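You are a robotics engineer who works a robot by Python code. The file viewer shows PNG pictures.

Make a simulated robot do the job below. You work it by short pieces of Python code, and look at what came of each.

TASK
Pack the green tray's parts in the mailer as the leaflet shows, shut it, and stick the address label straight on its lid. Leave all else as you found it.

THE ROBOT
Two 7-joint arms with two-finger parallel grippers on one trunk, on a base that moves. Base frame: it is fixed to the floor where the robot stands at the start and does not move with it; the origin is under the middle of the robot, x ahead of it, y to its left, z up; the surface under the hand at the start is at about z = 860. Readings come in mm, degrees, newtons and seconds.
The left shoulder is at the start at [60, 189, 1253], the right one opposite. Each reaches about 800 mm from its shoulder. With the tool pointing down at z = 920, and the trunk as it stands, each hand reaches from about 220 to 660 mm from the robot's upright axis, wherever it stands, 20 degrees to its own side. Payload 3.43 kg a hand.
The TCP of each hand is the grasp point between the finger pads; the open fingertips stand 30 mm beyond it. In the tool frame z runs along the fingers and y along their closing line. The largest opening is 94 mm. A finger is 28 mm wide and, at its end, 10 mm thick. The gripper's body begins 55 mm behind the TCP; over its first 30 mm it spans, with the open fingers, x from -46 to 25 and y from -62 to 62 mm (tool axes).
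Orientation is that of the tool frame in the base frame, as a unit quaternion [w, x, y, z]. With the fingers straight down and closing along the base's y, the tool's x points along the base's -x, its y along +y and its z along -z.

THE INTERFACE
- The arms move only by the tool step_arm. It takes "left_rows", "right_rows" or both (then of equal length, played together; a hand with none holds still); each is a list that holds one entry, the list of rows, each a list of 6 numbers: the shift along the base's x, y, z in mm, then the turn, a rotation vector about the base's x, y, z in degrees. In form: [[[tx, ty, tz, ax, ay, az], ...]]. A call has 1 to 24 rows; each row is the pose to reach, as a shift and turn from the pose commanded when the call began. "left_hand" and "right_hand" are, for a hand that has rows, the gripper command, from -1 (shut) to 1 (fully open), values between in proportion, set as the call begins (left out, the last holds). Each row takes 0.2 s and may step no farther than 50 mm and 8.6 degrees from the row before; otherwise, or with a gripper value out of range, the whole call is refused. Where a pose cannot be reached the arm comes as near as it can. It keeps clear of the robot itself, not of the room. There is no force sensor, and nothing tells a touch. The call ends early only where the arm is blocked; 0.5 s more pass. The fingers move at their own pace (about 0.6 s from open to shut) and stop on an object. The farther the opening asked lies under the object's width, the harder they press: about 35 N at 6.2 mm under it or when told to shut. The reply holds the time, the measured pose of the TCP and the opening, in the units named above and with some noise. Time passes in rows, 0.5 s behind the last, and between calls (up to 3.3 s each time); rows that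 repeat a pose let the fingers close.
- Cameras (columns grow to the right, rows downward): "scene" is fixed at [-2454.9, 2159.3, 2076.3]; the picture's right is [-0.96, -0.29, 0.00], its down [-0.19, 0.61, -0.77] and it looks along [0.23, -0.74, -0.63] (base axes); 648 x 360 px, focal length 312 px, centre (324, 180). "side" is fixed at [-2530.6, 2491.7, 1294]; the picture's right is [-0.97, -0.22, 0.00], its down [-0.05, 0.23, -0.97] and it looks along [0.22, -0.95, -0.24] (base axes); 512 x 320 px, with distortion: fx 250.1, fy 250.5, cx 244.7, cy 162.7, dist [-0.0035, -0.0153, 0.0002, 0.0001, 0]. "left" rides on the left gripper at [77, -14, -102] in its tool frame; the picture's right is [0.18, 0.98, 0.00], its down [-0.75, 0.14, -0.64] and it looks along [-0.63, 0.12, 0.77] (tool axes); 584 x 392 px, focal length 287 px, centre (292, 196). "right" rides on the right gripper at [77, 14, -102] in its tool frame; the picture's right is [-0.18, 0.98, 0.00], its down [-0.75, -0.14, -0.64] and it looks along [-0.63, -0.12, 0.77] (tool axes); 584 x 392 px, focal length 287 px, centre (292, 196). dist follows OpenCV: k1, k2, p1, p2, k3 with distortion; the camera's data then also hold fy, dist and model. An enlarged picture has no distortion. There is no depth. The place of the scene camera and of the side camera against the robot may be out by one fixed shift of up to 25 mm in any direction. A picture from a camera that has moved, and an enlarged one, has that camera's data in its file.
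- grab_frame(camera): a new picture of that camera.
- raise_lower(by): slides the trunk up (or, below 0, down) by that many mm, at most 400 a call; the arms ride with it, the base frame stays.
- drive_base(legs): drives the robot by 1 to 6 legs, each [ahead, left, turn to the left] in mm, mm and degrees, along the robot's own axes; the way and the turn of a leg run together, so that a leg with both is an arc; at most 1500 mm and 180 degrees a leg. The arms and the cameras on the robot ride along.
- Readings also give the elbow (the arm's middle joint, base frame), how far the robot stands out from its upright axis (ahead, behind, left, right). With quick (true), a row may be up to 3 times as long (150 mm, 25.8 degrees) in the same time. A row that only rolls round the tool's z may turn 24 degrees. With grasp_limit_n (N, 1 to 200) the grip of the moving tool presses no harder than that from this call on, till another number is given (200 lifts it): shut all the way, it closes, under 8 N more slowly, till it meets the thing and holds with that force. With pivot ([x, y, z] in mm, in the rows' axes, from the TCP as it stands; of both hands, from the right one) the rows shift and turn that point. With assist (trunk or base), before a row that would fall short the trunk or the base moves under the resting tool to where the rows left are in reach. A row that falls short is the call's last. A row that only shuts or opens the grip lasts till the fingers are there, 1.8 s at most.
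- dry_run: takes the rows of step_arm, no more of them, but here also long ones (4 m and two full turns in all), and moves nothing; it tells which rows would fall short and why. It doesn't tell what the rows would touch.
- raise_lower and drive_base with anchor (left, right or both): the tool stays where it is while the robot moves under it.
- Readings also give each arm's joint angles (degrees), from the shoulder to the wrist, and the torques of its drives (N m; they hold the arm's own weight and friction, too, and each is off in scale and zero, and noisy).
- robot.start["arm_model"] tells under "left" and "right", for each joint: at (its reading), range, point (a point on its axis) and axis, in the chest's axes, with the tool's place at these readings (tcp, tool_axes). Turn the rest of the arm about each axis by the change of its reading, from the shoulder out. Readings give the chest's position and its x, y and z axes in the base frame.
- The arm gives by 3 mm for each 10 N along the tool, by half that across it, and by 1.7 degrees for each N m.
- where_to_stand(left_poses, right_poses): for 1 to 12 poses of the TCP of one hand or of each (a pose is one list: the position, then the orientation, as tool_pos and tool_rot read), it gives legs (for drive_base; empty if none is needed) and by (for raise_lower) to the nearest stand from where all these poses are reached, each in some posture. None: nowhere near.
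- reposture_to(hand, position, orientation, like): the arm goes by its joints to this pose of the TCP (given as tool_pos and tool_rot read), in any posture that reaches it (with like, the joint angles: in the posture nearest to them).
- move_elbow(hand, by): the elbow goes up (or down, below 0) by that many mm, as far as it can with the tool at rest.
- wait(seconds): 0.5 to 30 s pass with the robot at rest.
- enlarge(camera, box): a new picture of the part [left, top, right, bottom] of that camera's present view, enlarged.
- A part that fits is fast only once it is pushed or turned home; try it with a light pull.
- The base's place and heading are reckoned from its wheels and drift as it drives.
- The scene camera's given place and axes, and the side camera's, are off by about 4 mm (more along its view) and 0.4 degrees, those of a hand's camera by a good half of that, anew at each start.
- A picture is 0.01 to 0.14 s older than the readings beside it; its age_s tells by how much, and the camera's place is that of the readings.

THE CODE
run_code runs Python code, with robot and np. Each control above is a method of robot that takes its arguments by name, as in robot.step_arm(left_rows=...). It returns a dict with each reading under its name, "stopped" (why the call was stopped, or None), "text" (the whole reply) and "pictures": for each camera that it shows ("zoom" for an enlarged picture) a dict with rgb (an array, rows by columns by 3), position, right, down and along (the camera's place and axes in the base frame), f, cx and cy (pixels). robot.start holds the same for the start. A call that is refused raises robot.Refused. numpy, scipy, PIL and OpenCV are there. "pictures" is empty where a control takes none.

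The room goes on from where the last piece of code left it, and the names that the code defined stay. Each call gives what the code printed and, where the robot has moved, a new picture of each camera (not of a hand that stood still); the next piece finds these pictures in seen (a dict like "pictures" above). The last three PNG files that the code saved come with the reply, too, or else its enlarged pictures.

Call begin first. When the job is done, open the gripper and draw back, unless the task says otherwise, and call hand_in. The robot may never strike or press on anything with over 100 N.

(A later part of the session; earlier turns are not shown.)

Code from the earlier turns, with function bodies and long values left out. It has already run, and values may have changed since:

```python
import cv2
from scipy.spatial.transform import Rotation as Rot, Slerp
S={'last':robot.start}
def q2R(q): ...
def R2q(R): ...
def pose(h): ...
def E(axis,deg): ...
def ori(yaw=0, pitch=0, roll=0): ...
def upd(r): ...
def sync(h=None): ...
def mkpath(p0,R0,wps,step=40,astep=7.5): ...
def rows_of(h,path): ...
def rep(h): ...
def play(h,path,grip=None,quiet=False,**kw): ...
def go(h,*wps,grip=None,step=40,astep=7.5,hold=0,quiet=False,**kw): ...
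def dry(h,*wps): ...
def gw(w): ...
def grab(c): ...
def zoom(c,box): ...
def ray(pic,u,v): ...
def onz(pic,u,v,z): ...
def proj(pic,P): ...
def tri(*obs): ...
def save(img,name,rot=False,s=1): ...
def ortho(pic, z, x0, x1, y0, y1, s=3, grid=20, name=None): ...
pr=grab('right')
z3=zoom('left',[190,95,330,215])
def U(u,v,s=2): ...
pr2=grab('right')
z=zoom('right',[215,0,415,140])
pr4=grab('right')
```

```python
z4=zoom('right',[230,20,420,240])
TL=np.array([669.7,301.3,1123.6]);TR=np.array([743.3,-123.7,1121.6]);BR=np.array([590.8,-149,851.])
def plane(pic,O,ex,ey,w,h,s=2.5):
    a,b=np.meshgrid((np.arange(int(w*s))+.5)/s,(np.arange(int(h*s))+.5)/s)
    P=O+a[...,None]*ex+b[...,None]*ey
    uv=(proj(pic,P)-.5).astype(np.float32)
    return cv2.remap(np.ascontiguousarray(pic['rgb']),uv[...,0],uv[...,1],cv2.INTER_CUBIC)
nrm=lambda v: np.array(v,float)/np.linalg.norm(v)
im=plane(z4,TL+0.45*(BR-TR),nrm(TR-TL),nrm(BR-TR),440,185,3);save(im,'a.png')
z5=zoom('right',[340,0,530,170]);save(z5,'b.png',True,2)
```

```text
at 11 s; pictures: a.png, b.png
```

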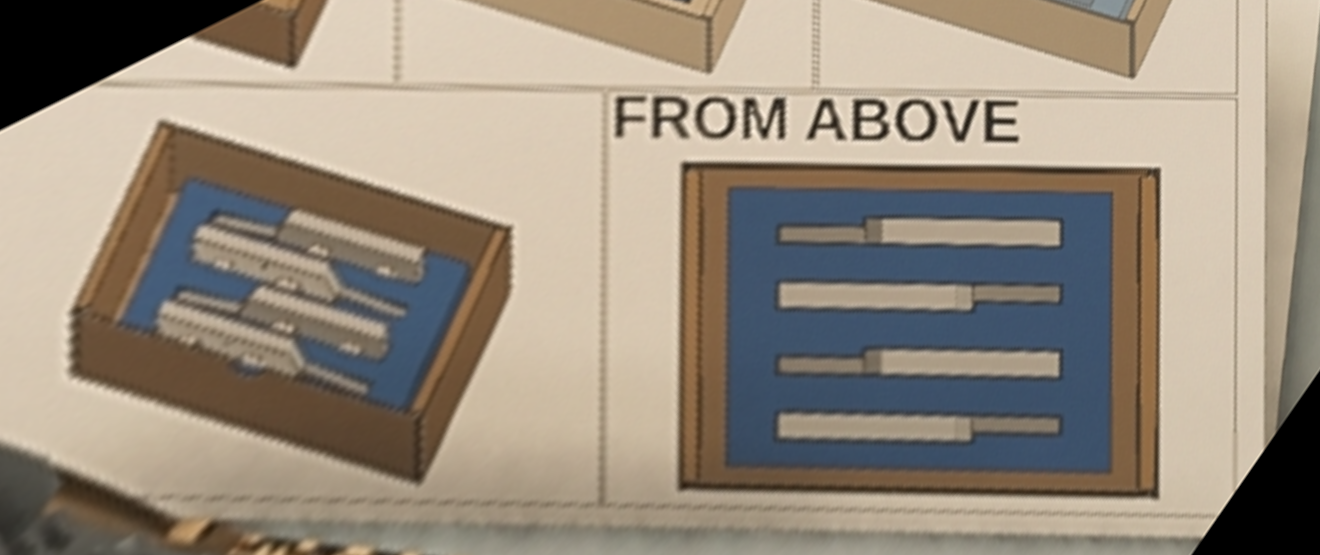

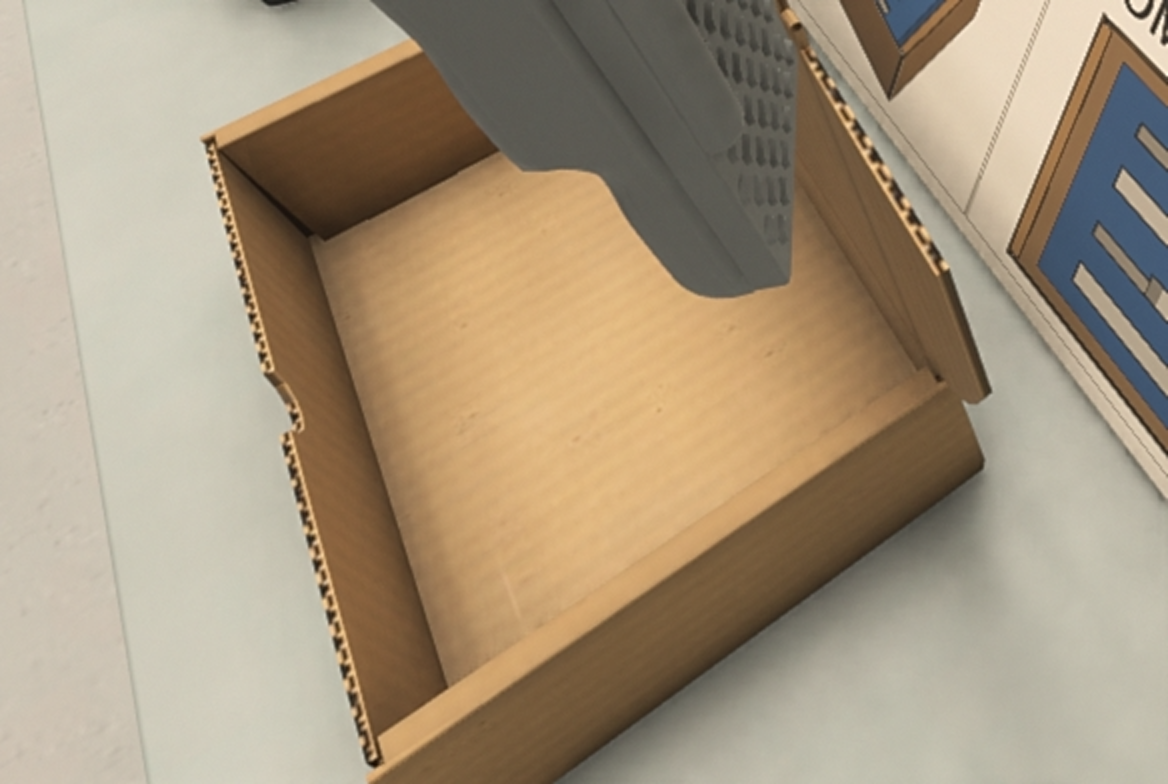

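```python
go('right',([400,-130,1230],ori(30,0)),([340,30,1180],ori(0,0)))
go('left',([500,430,1120],ori(0,0)))
pl5=grab('left');pr5=grab('right')
save(pl5,'a.png',True,2);save(pr5,'b.png',True,2)
```

```text
right pos [ 339.8   30.7 1181.1] err [-0.2  0.7  1.1] rot err [-0.11  0.   -0.11] w 94.0 t 13.8
left pos [ 498.5  430.  1119.5] err [-1.5  0.  -0.5] rot err [0.23 0.   0.23] w 94.2 t 16.3
at 16 s; pictures: scene, right, left, side, a.png, b.png
```

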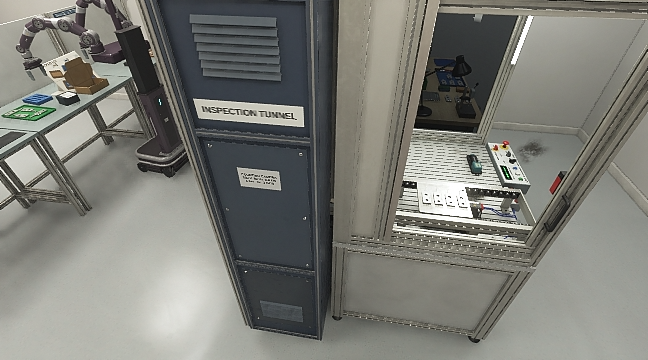

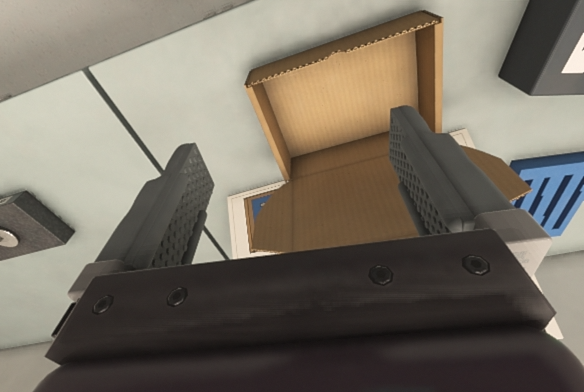

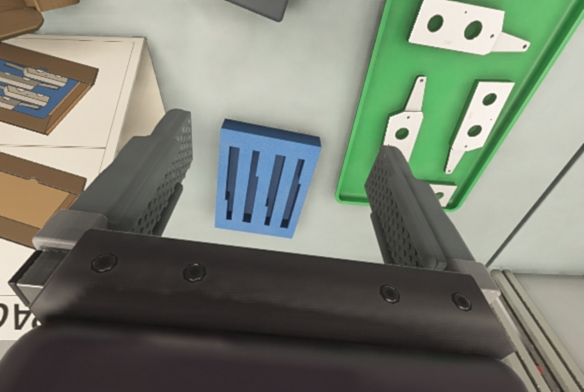

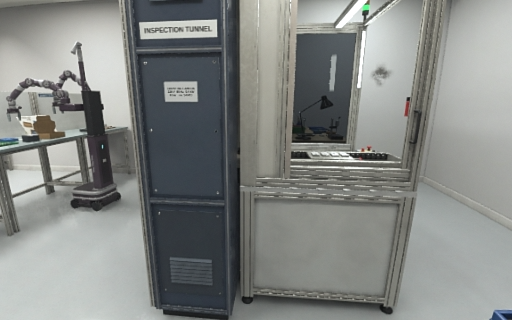

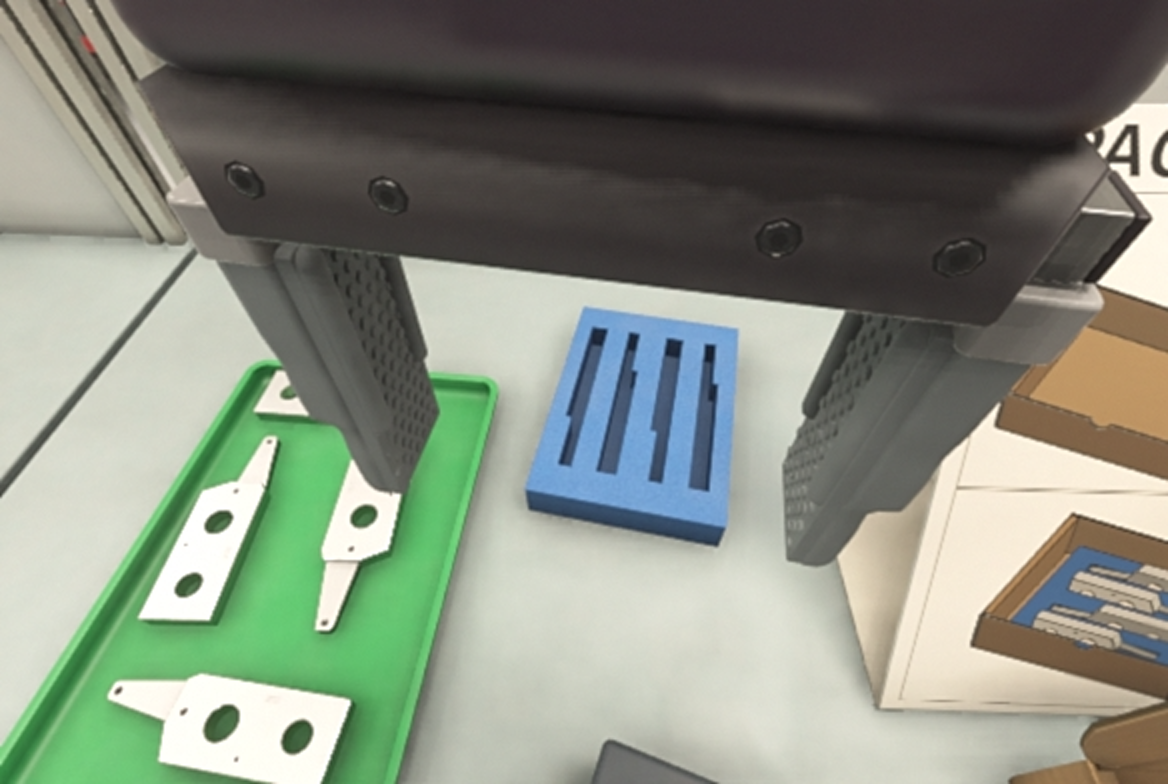

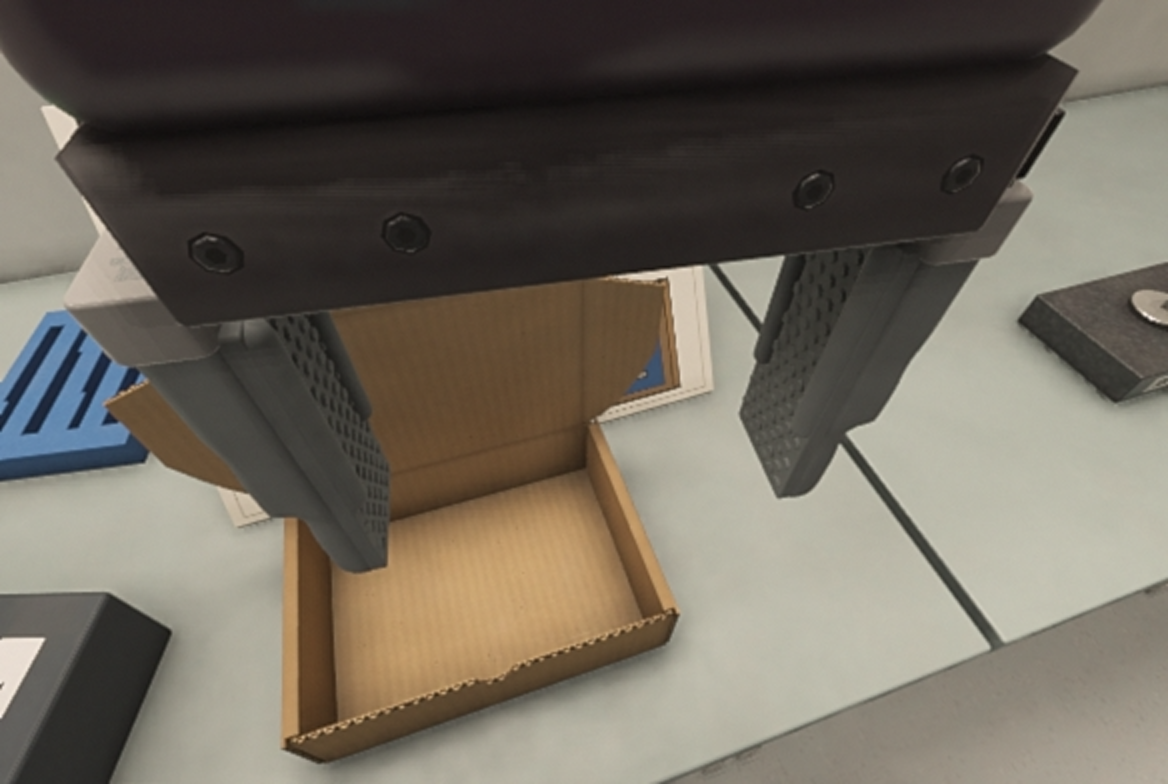

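```python
z6=zoom('left',[180,110,360,245]);save(z6,'a.png',True,2)
z7=zoom('left',[370,0,560,190]);save(z7,'b.png',True,2)
z8=zoom('right',[230,0,470,200]);save(z8,'c.png',True,2)
print(z6['rgb'].shape,z7['rgb'].shape)
```

```text
(392, 584, 3) (392, 584, 3)
at 16 s; pictures: a.png, b.png, c.png
```

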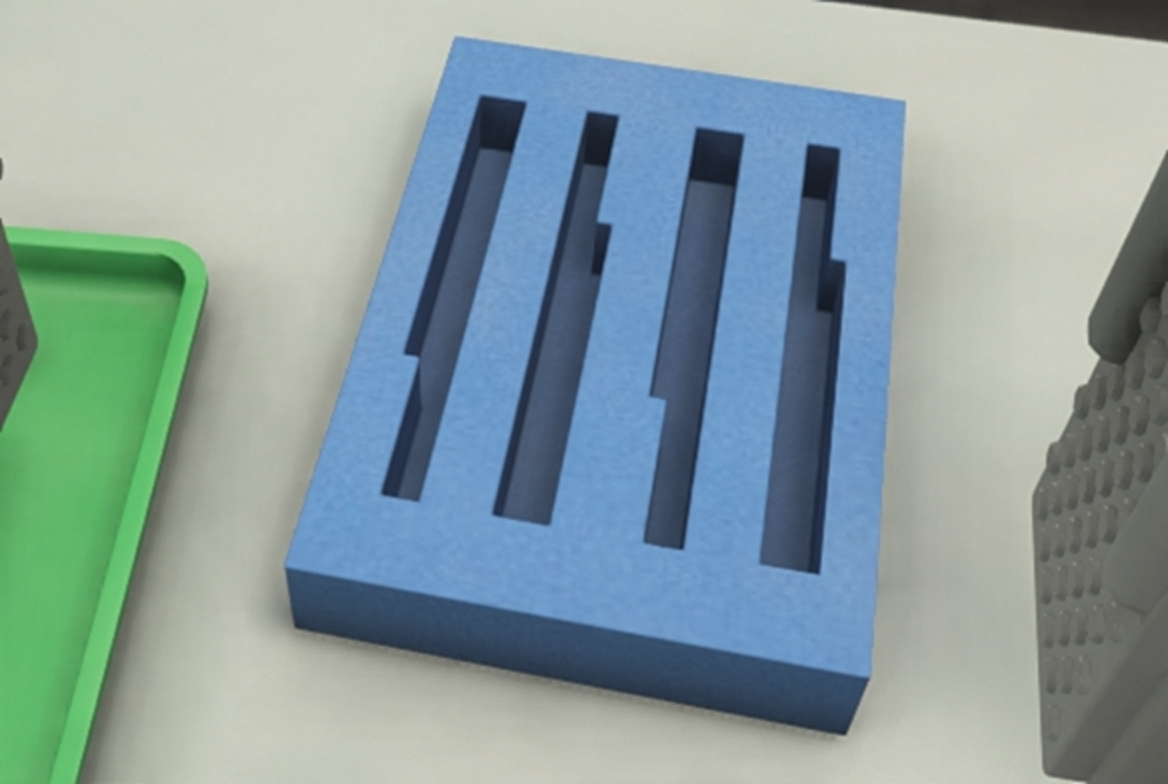

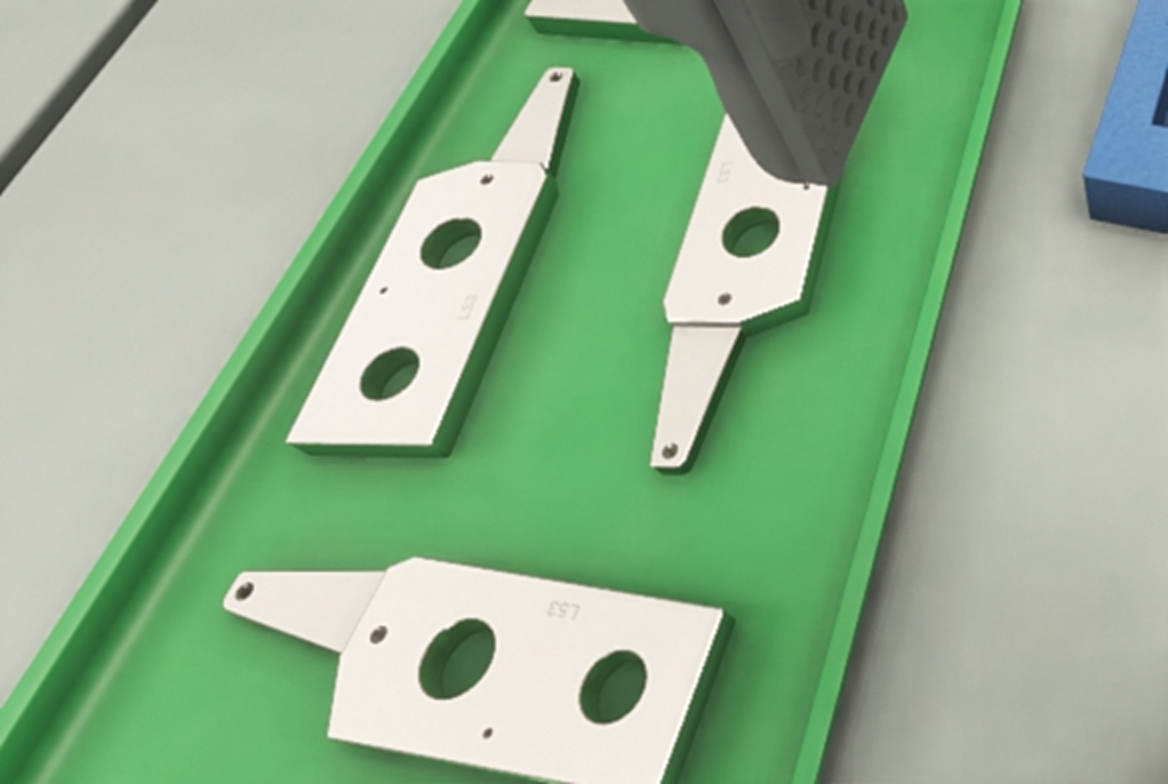

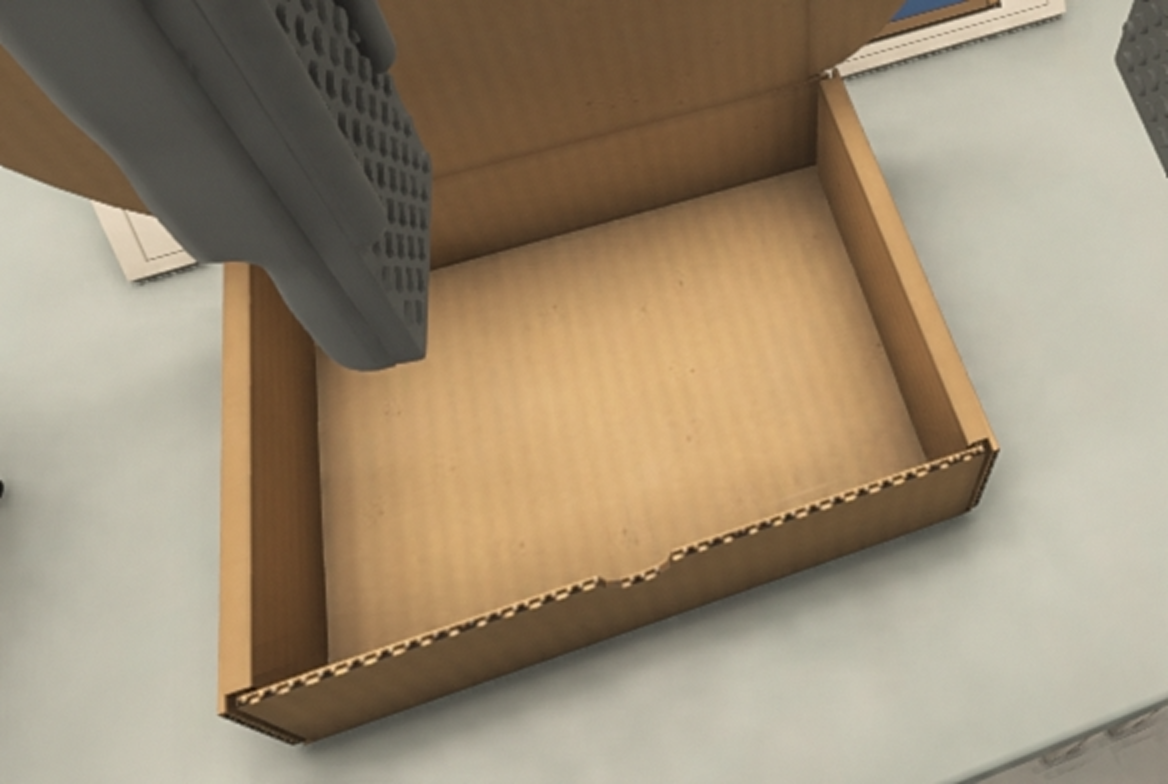

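```python
ins3=[(444,90),(846,150),(836,620),(323,525),(322,592),(815,685)]
ins6=[(455,37),(906,101),(869,677),(285,568),(294,627),(846,735)]
C=[]
for a,b in zip(ins3,ins6):
    P,e=tri((z3,*U(*a)),(z6,*U(*b)));C.append(P);print(P,e)
print([np.linalg.norm(C[i]-C[(i+1)%4]) for i in range(4)])
print('box')
for n,a,b in [('FL top',(203,138),(219,713)),('FR top',(368,778),(999,449)),('BR top',(945,382),(838,76)),('notchL',(268,373),(597,579)),('notchR',(284,435),(673,554))]:
    print(n,tri((z5,*U(*a)),(z8,*U(*b))))
print('FL bot',onz(z8,*U(303,744),860),'FR bot',onz(z8,*U(975,509),860),'BR bot',onz(z5,*U(984,465),860))
print('table edge',onz(pr5,*U(660,783),860),onz(pr5,*U(1167,580),860))
```

```text
[794.7  488.07 887.32] [0.1, 0.1]
[782.9  355.49 895.17] [0.0, 0.0]
[602.51 359.45 891.66] [0.2, 0.2]
[605.31 491.27 891.57] [0.1, 0.1]
[606.6  491.67 860.98] [0.3, 0.3]
[602.49 359.43 862.92] [0.2, 0.2]
[np.float64(133.3392109120183), np.float64(180.46925409163316), np.float64(131.84990228295803), np.float64(189.4693275703005)]
box
FL top (array([340.55, 189.26, 930.76]), [0.4, 0.4])
FR top (array([369.39, -36.65, 930.76]), [0.5, 0.5])
BR top (array([521.29, -16.46, 928.46]), [0.0, 0.0])
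notchL (array([354.83,  87.29, 930.63]), [0.9, 0.9])
notchR (array([357.55,  65.1 , 930.23]), [0.9, 0.9])
FL bot [342.91 191.55 860.  ] FR bot [372.49 -37.81 860.  ] BR bot [522.8  -13.81 860.  ]
table edge [294.83 -10.88 860.  ] [ 347.57 -421.93  860.  ]
at 16 s; pictures: none, as the robot has not moved
```

```python
ortho(z6,891,590,800,345,505,s=5,name='a.png')
ortho(z7,875,440,720,520,730,s=4,name='b.png');
sl=[(480,96),(526,101),(419,501),(382,495),(418,356),(404,354),(587,112),(618,116),(597,223),(611,225),(550,524),(493,515),(696,128),(744,134),(684,548),(644,543),(666,398),(650,396),(807,145),(839,148),(831,260),(846,262),(820,574),(760,564)]
for p in sl: print(p,onz(z6,*U(*p),891))
```

```text
(480, 96) [767.02 475.43 891.  ]
(526, 101) [767.41 462.05 891.  ]
(419, 501) [628.9  464.88 891.  ]
(382, 495) [628.92 473.8  891.  ]
(418, 356) [671.02 473.83 891.  ]
(404, 354) [670.98 477.43 891.  ]
(587, 112) [766.15 444.19 891.  ]
(618, 116) [766.16 435.28 891.  ]
(597, 223) [724.2  435.62 891.  ]
(611, 225) [724.17 431.82 891.  ]
(550, 524) [628.39 433.65 891.  ]
(493, 515) [628.34 447.11 891.  ]
(696, 128) [765.4  412.96 891.  ]
(744, 134) [765.49 399.42 891.  ]
(684, 548) [627.74 402.37 891.  ]
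(644, 543) [627.36 411.56 891.  ]
(666, 398) [669.54 411.06 891.  ]
(650, 396) [669.42 415.01 891.  ]
(807, 145) [764.37 381.72 891.  ]
(839, 148) [764.83 372.86 891.  ]
(831, 260) [722.52 373.16 891.  ]
(846, 262) [722.55 369.25 891.  ]
(820, 574) [626.67 371.3  891.  ]
(760, 564) [626.76 384.89 891.  ]
at 16 s; pictures: a.png, b.png
```

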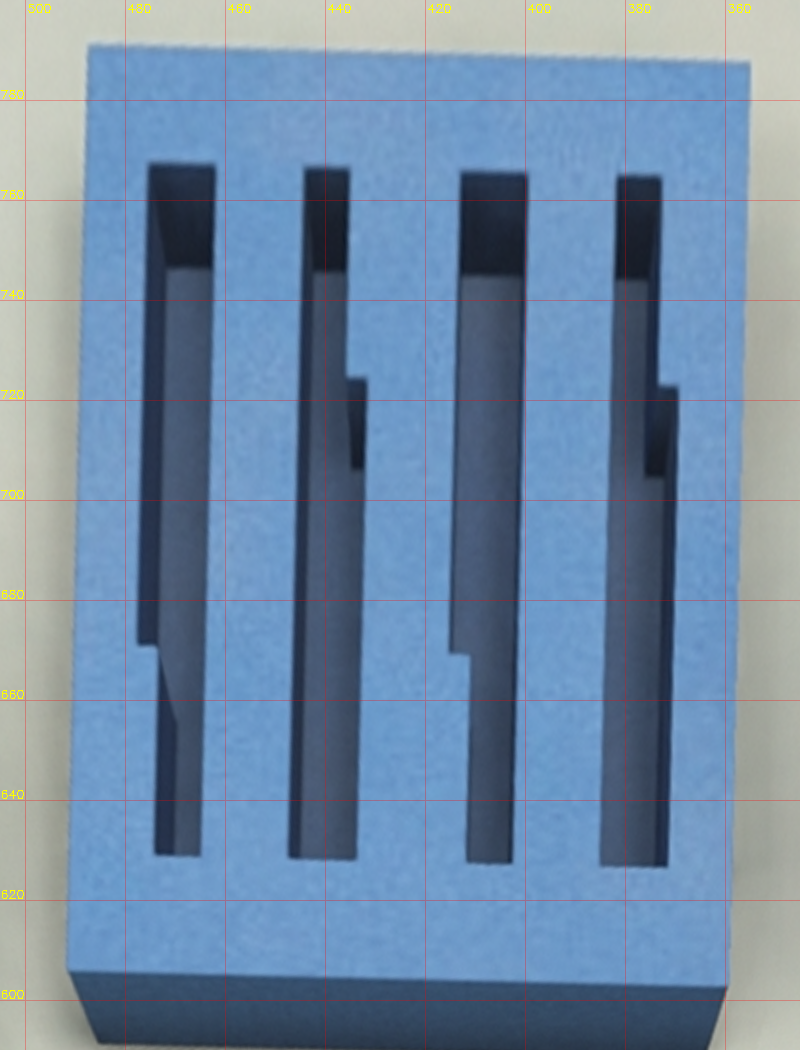

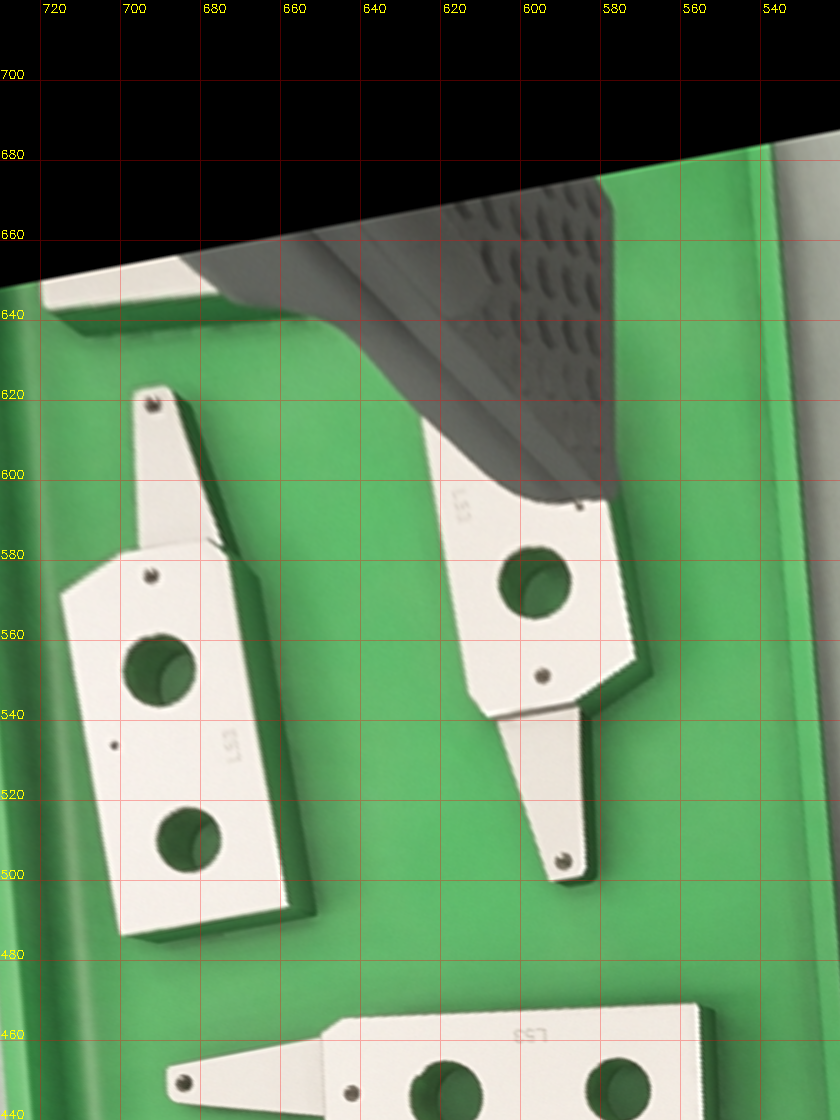

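```python
from scipy.optimize import least_squares
AM=robot.start['arm_model']
def fk(h,q,full=False):
    m=AM[h];R=np.eye(3);t=np.zeros(3);pts=[]
    for i in range(7):
        a=nrm(m['axis'][i]);p=np.array(m['point'][i])
        pts.append(R@p+t)
        Ri=Rot.from_rotvec(a*np.radians(q[i]-m['at'][i])).as_matrix()
        t=t+R@(p-Ri@p);R=R@Ri
    P=R@np.array(m['tcp'])+t; Rt=R@np.array(m['tool_axes']).T
    return (P,Rt,pts) if full else (P,Rt)
def chest():
    r=S['last'];return np.array(r['chest position']),np.array(r['chest axes']).T
def ik(h,p,R,ch=None,q0=None):
    c,Rc=ch if ch else chest()
    pt=Rc.T@(np.array(p,float)-c);Rt=Rc.T@R.as_matrix()
    rg=np.array(AM[h]['range']);q0=np.array(q0 if q0 is not None else S['last'][h+'_joint angles'],float)
    q0=np.clip(q0,rg[:,0]+1.1,rg[:,1]-1.1)
    def f(q):
        P,Rr=fk(h,q);return np.r_[P-pt,300*Rot.from_matrix(Rr@Rt.T).as_rotvec(),0.01*(q-q0)]
    s=least_squares(f,q0,bounds=(rg[:,0]+1,rg[:,1]-1),max_nfev=60)
    return s.x,round(float(np.linalg.norm(s.fun[:6])),1)
for h in ('left','right'):
    P,R=fk(h,S['last'][h+'_joint angles']);c,Rc=chest();print(Rc@P+c,S['last'][h+'_tool_pos'])
print(S['last']['text'])
save(zoom('side',[20,110,160,220]),'a.png',False,2);save(zoom('scene',[60,60,220,190]),'b.png',False,2)
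```

```text
[ 497.3   428.39 1122.22] [498.5, 430.0, 1119.5]
[ 339.03   28.66 1182.08] [339.3, 31.1, 1181.3]
time: 16.3
left_tool_pos: [498.5, 430.0, 1119.5]
left_tool_rot: [0.0, -0.002, 1.0, 0.002]
left_gripper_width: 94.2
left_joint angles: [28.7, 49.5, 20.9, 65.0, -0.2, 44.3, -28.3]
left_joint torques: [-0.01, -19.72, -7.83, -2.91, -0.01, 0.02, -0.06]
left_elbow: [307.5, 325.8, 1491.4]
right_tool_pos: [339.3, 31.1, 1181.3]
right_tool_rot: [0.0, 0.0, 1.0, 0.0]
right_gripper_width: 94.0
right_joint angles: [-38.1, 23.9, 18.4, 110.2, -0.3, 27.4, 38.4]
right_joint torques: [-0.28, -11.7, -7.78, -3.48, 0.01, 0.01, 0.03]
right_elbow: [212.4, -65.0, 1611.7]
left joints allow a turn about the tool's z of: [140.0, -200.0]
trunk travel left (down, up): [-945.0, 45.0]
robot x, y, heading: [-3.0, 0.2, -0.2]
stands out: [551.0, 230.0, 492.0, 279.0]
chest position: [1.8, 2.1, 1371.9]
chest axes: [[1.0, 0.0, -0.0017], [0.0, 1.0, -0.0014], [0.0017, 0.0014, 1.0]]
at 16 s; pictures: a.png, b.png
```

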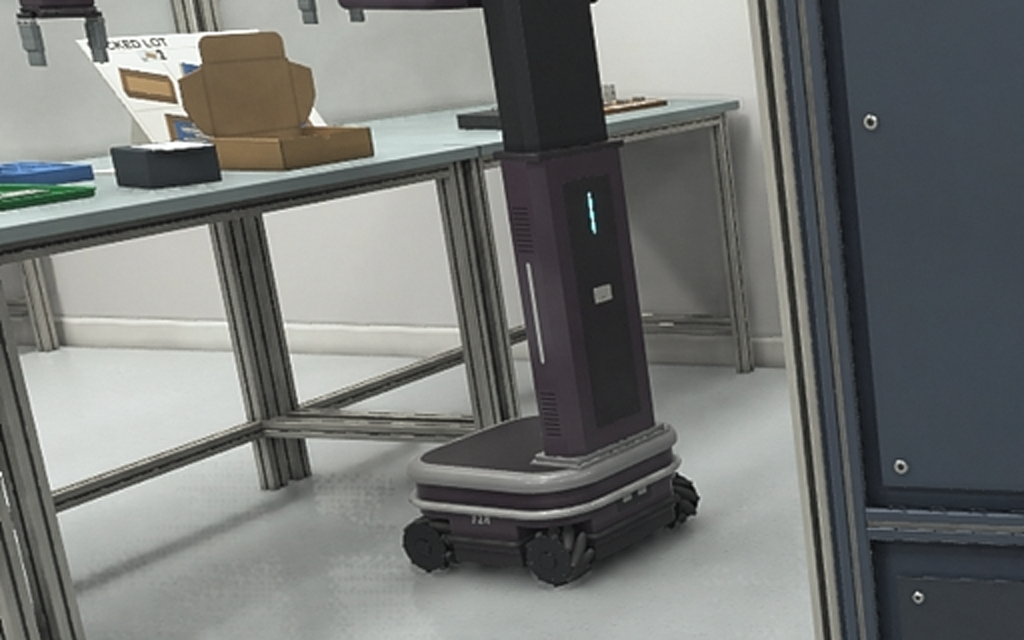

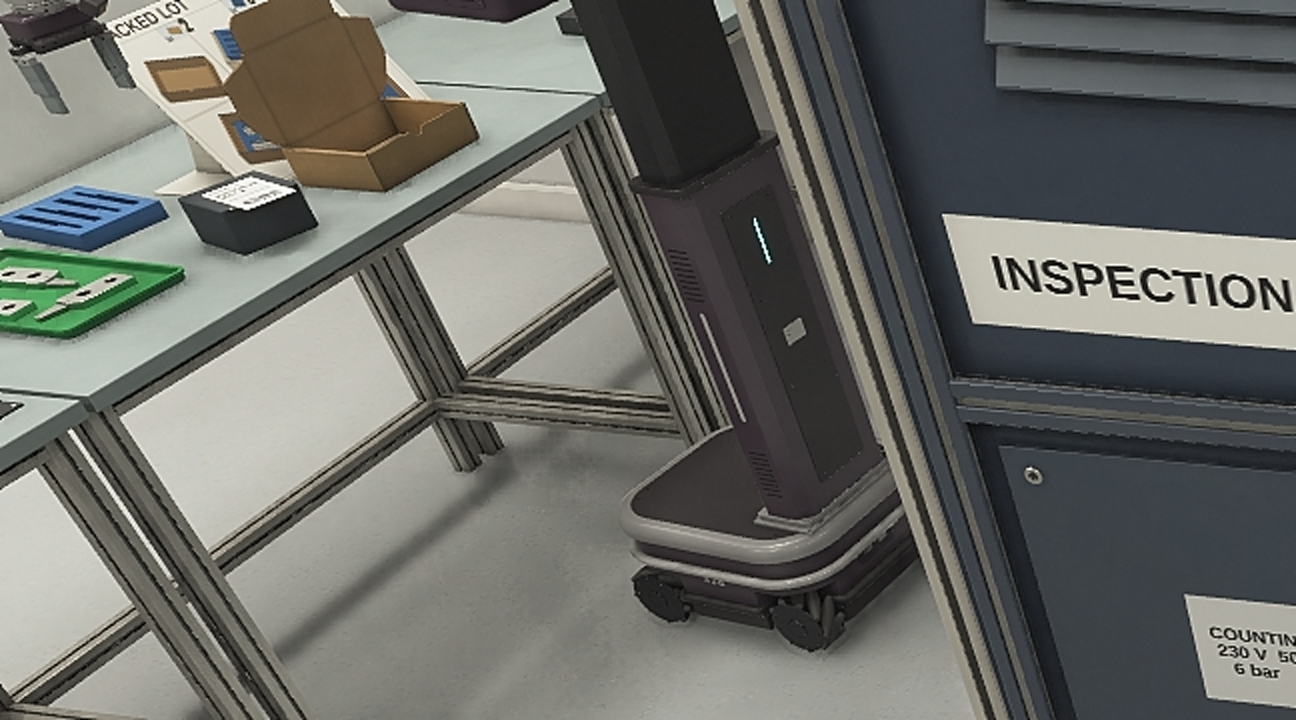

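```python
def test(bx,by,hd,cz,L):
    ch=(np.array([bx,by,cz]),E('z',hd).as_matrix())
    for n,h,p,R in L:
        best=None
        sh=ch[0]+ch[1]@np.array([60,189 if h=='left' else -189,0])
        az=np.degrees(np.arctan2(p[1]-sh[1],p[0]-sh[0]))-hd
        for q7 in (-120,-40,40,120):
            q,e=ik(h,p,R,ch,[az if h=='left' else -az,60,30,70,0,20,q7])
            if best is None or e<best[1]-0.3: best=(q,e)
        print(n,best[1],np.round(best[0]))
L=[('ins','left',[697,423,902],ori(0)),('insup','left',[697,423,1020],ori(0)),('box','left',[438,86,905],ori(-83)),('boxup','left',[438,86,1030],ori(-83)),
('p1','left',[445,590,895],ori(-90)),('p2','left',[520,685,895],ori(-170)),('p2b','left',[520,685,895],ori(10)),('p3','left',[610,603,895],ori(10)),('p4','left',[665,700,895],ori(90)),
('hoL','left',[400,310,1100],ori(0,0,-45)),('hoR','right',[440,270,1100],ori(0,0,45)),
('s1','right',[391,80,925],ori(97)),('s4','right',[485,92,925],ori(-83)),('s4up','right',[485,92,1020],ori(-83))]
test(40,290,0,1300,L)
print(ori(0,0,-45).as_matrix())
```

```text
ins 33.2 [ -5. 103. -12.  31.   0.  54.   5.]
insup 27.9 [ -5.  84. -12.  51.   0.  54.   5.]
box 0.0 [-49.  79.  13.  47.   0.  41. -34.]
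boxup 0.0 [-49.  58.  16.  59.   0.  47. -34.]
p1 0.0 [  18.   53.   37.   81.    0.    9. -109.]
p2 0.0 [ 26.  69.  23.  59.   0.  29. 164.]
p2b 0.0 [ 26.  69.  23.  59.   0.  29. -16.]
p3 0.0 [14. 84. 10. 42.  0. 44. -4.]
p4 40.6 [ 22. 105. -12.  29.   0.  54.  68.]
hoL 0.0 [ -4.  22.  36. 110.  82.  45. -73.]
hoR 0.0 [ -4.  27.  32. 103.  77.  46. -65.]
s1 0.0 [   4.   39.   47.   95.    9.   -1. -110.]
s4 0.0 [ 1. 50. 35. 80. -0. 15. 82.]
s4up 0.0 [ 1. 35. 32. 91. -0. 22. 82.]
[[-1.    0.    0.  ]
 [ 0.    0.71 -0.71]
 [-0.   -0.71 -0.71]]
at 16 s; pictures: none, as the robot has not moved
```

```python
test(100,310,0,1330,L)
```

```text
ins 0.0 [-8. 99. -1. 30.  0. 52.  8.]
insup 0.0 [-8. 71. 11. 48.  0. 50.  8.]
box 0.0 [-56.  79.  16.  49.   0.  36. -27.]
boxup 0.0 [-56.  57.  20.  63.   0.  40. -27.]
p1 0.0 [  18.   53.   44.   86.   -1.   -3. -107.]
p2 0.0 [ 27.  64.  31.  68.   0.  16. 162.]
p2b 0.0 [ 28.  64.  31.  68.   0.  16. -18.]
p3 0.0 [13. 74. 22. 56.  0. 28. -3.]
p4 0.1 [ 22. 107.  -9.  29.   0.  54.  68.]
hoL 0.0 [-10.  17.  49. 113.  99.  45. -89.]
hoR 0.0 [ -1.  23.  42. 109.  86.  45. -83.]
s1 0.0 [  10.   43.   51.   99.    0.  -13. -107.]
s4 0.0 [   5.   55.   29.   95. -111.    0. -171.]
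s4up 0.0 [ 5. 32. 39. 99. -1. 10. 79.]
at 16 s; pictures: none, as the robot has not moved
```

```python
go('left',([450,430,1140],ori(0,0)))
r=upd(robot.drive_base(legs=[[0,315,0],[108,0,0]]));print(r['text']);sync()
```

```text
left pos [ 447.9  429.6 1141.2] err [-2.1 -0.4  1.2] rot err [ 0.23 -0.23  0.23] w 94.2 t 17.1
time: 20.7
left_tool_pos: [556.6, 749.3, 1140.6]
left_tool_rot: [-0.001, -0.004, 1.0, 0.002]
left_gripper_width: 94.2
left_joint angles: [31.7, 37.9, 25.9, 77.0, -0.3, 38.9, -31.3]
left_joint torques: [0.59, -17.8, -7.64, -2.52, 0.07, -0.03, -0.09]
left_elbow: [386.4, 642.2, 1535.7]
right_tool_pos: [449.4, 348.8, 1180.0]
right_tool_rot: [0.0, 0.0, 1.0, -0.001]
right_gripper_width: 94.0
right_joint angles: [-38.1, 23.8, 18.4, 110.3, -0.3, 27.4, 38.4]
right_joint torques: [-0.38, -11.5, -7.49, -3.34, -0.04, -0.03, 0.06]
right_elbow: [323.6, 252.5, 1612.9]
trunk travel left (down, up): [-943.0, 47.0]
robot x, y, heading: [108.0, 320.1, -0.0]
stands out: [504.0, 247.0, 492.0, 279.0]
chest position: [113.3, 320.1, 1370.4]
chest axes: [[1.0, 0.0028, -0.0029], [-0.0028, 1.0, -0.0012], [0.0029, 0.0013, 1.0]]
at 21 s; pictures: scene, right, left, side
```

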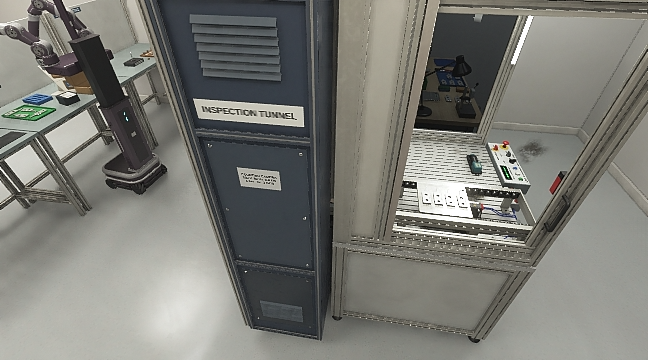

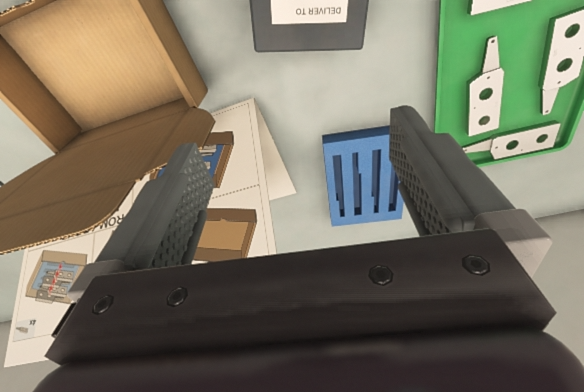

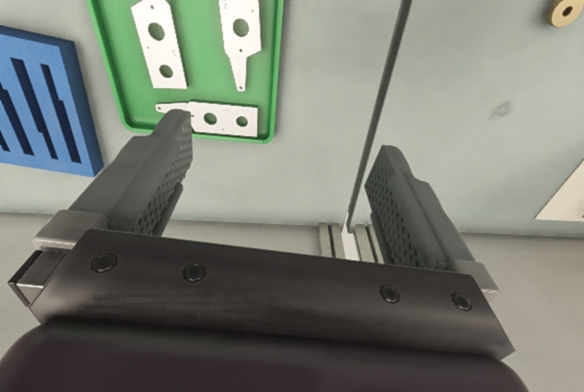

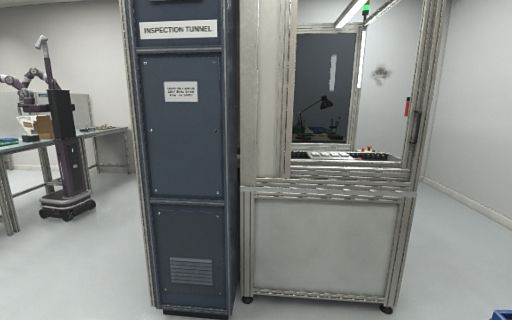

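```python
for i in range(3):
    r=robot.grab_frame(camera='left');p=r['pictures']['left'];print(r.keys() if i==0 else '',p['position'],p['along']*100)
r=robot.enlarge(camera='left',box=[100,0,300,150]);print(r.keys());print({k:v for k,v in r['pictures']['zoom'].items() if k!='rgb'})
for i in range(4):
    r=upd(robot.wait(seconds=0.5));p=grab('left');print(r['time'],r['left_tool_pos'],r['left_tool_rot'],p['position'],p['along']*100)
```

```text
dict_keys(['stopped', 'text', 'taken', 'pictures']) [ 480.8  734.4 1243.6] [ 63.01  12.71 -76.61]
 [ 480.8  734.4 1243.6] [ 63.01  12.71 -76.61]
 [ 480.8  734.4 1243.6] [ 63.01  12.71 -76.61]
dict_keys(['stopped', 'text', '2.61 times; it has an f, cx and cy of its own', 'pictures'])
{'position': array([ 480.8,  734.4, 1243.6]), 'right': array([-0.19,  0.98,  0.01]), 'down': array([0.75, 0.14, 0.64]), 'along': array([ 0.63,  0.13, -0.77]), 'f': 749.3, 'cx': 532.4, 'cy': 512.2, 'age_s': 0.083}
21.2 [556.7, 751.3, 1139.4] [-0.001, -0.004, 1.0, 0.002] [ 479.5  734.7 1243.4] [ 63.05  12.62 -76.59]
21.8 [556.0, 751.0, 1141.3] [0.0, -0.004, 1.0, 0.002] [ 479.4  734.  1243.8] [ 63.21  12.47 -76.48]
22.3 [555.8, 750.9, 1141.4] [0.0, -0.004, 1.0, 0.002] [ 479.2  733.9 1243.9] [ 63.22  12.48 -76.47]
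22.8 [556.0, 750.9, 1141.3] [0.0, -0.004, 1.0, 0.002] [ 479.4  733.9 1243.8] [ 63.21  12.47 -76.48]
at 23 s; pictures: scene, side, 054_zoom.png
```

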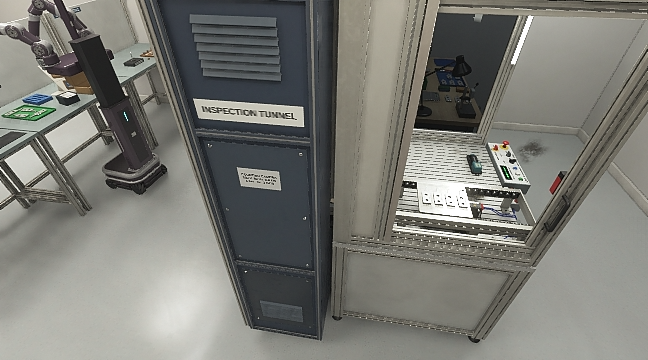

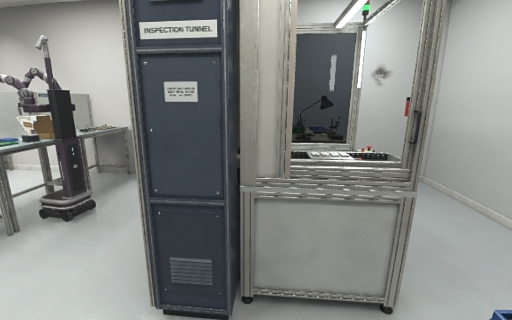

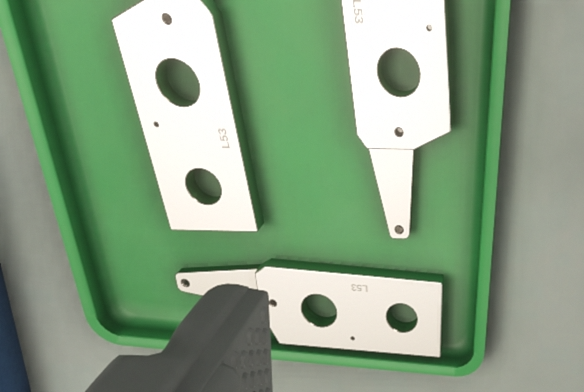

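```python
def settle(t=1.0): return upd(robot.wait(seconds=t))
def snap(h,box=None):
    p=grab(h) if box is None else zoom(h,box)
    p=dict(p); 
    if h in('left','right'): p['tp'],p['tR']=pose(h); p['h']=h
    return p
go('right',([370,150,1200],ori(0,0)))
def viewpose(T,yaw,pitch=0,roll=0,d=250,h='left'):
    R=ori(yaw,pitch,roll)
    cam=np.array([77,-14 if h=='left' else 14,-102.]);dirn=nrm([-0.36,0.04 if h=='left' else -0.04,0.93])
    return np.array(T,float)-R.apply(cam+dirn*d),R
VL=[]
T=[550,630,875]
for yaw,pi,ro,d in [(0,0,0,330),(0,-15,0,300),(45,0,0,310),(90,-5,0,300),(130,0,0,290),(0,0,25,300),(-45,0,0,310),(-90,-10,0,310),(-125,0,0,290),(0,20,-20,300)]:
    p,R=viewpose(T,yaw,pi,ro,d);print(yaw,p,ik('left',p,R))
```

```text
right pos [ 368.7  150.6 1199.9] err [-1.3  0.6 -0.1] rot err [ 0.23 -0.11  0.23] w 94.0 t 24.4
0 [ 507.97  630.77 1080.5 ] (array([ 19.94,  30.77,  38.  ,  92.27,   0.23,  18.96, -20.33]), 0.0)
0 [ 565.8   631.98 1054.57] (array([ 15.41,  53.88,  24.71,  68.05,  -5.27,  47.94, -11.55]), 0.0)
45 [ 524.27  606.49 1061.86] (array([15.54, 34.81, 37.95, 88.94,  0.24, 18.3 , 29.07]), 0.0)
90 [ 548.02  614.38 1054.59] (array([18.15, 43.27, 29.3 , 86.27, 12.31, 23.21, 60.27]), 0.0)
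130 [ 565.92  607.33 1043.23] (array([ 14.05,  43.83,  33.78,  79.19,   0.19,  23.19, 115.6 ]), 0.0)
0 [ 518.79  556.76 1036.75] (array([ -6.03,  24.95,  70.96,  62.53, -48.34,  34.13,  49.39]), 0.0)
-45 [ 526.49  655.73 1061.86] (array([ 22.45,  37.42,  36.1 ,  85.24,   0.2 ,  21.25, -67.81]), 0.0)
-90 [ 551.58  631.84 1065.07] (array([ 13.03,  40.11,  31.73,  86.87, -27.62,  21.21, -77.38]), 0.0)
-125 [ 567.78  651.25 1043.23] (array([  19.73,   46.15,   32.13,   75.97,    0.17,   25.75, -145.05]), 0.0)
0 [ 463.84  692.58 1020.47] (array([  47.89,   27.7 ,   73.05,   60.09,   55.03,   34.87, -101.81]), 0.0)
at 24 s; pictures: scene, right, side
```

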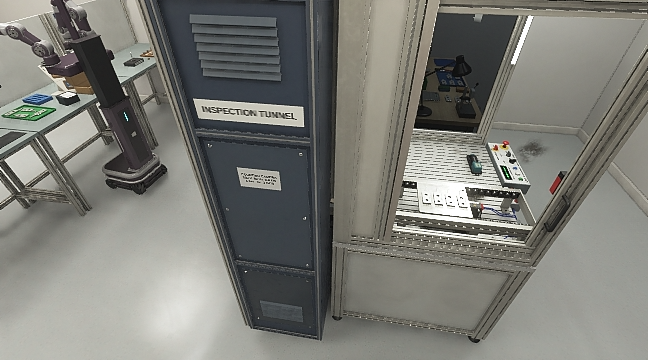

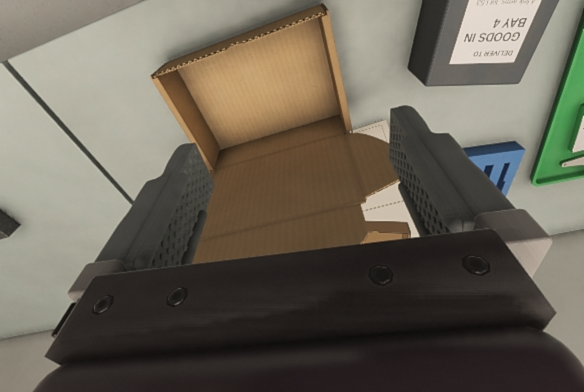

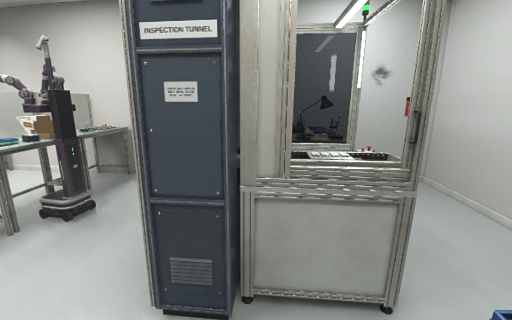

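```python
for yaw,pi,ro,d in [(0,0,0,330),(0,-15,0,300),(45,0,0,310),(90,-5,0,300),(130,0,0,290),(45,0,0,330),(0,0,20,310),(-45,0,0,310),(-90,-10,0,310),(-125,0,0,290),(-45,10,0,330),(0,15,-20,320)]:
    p,R=viewpose(T,yaw,pi,ro,d)
    go('left',(p,R),quiet=True)
    if not S['ok']: break
    settle(1.5)
    VL.append((snap('left'),snap('left',[130,0,460,222])))
print(len(VL))
ims=[ortho(v[1],875,390,710,500,760,s=1.2,grid=0) for v in VL]
save(np.vstack([np.hstack(ims[i:i+4]) for i in range(0,12,4)]),'a.png')
ortho(VL[0][0],875,390,720,500,760,s=3,name='b.png');
```

```text
12
at 66 s; pictures: scene, left, side, a.png, b.png
```

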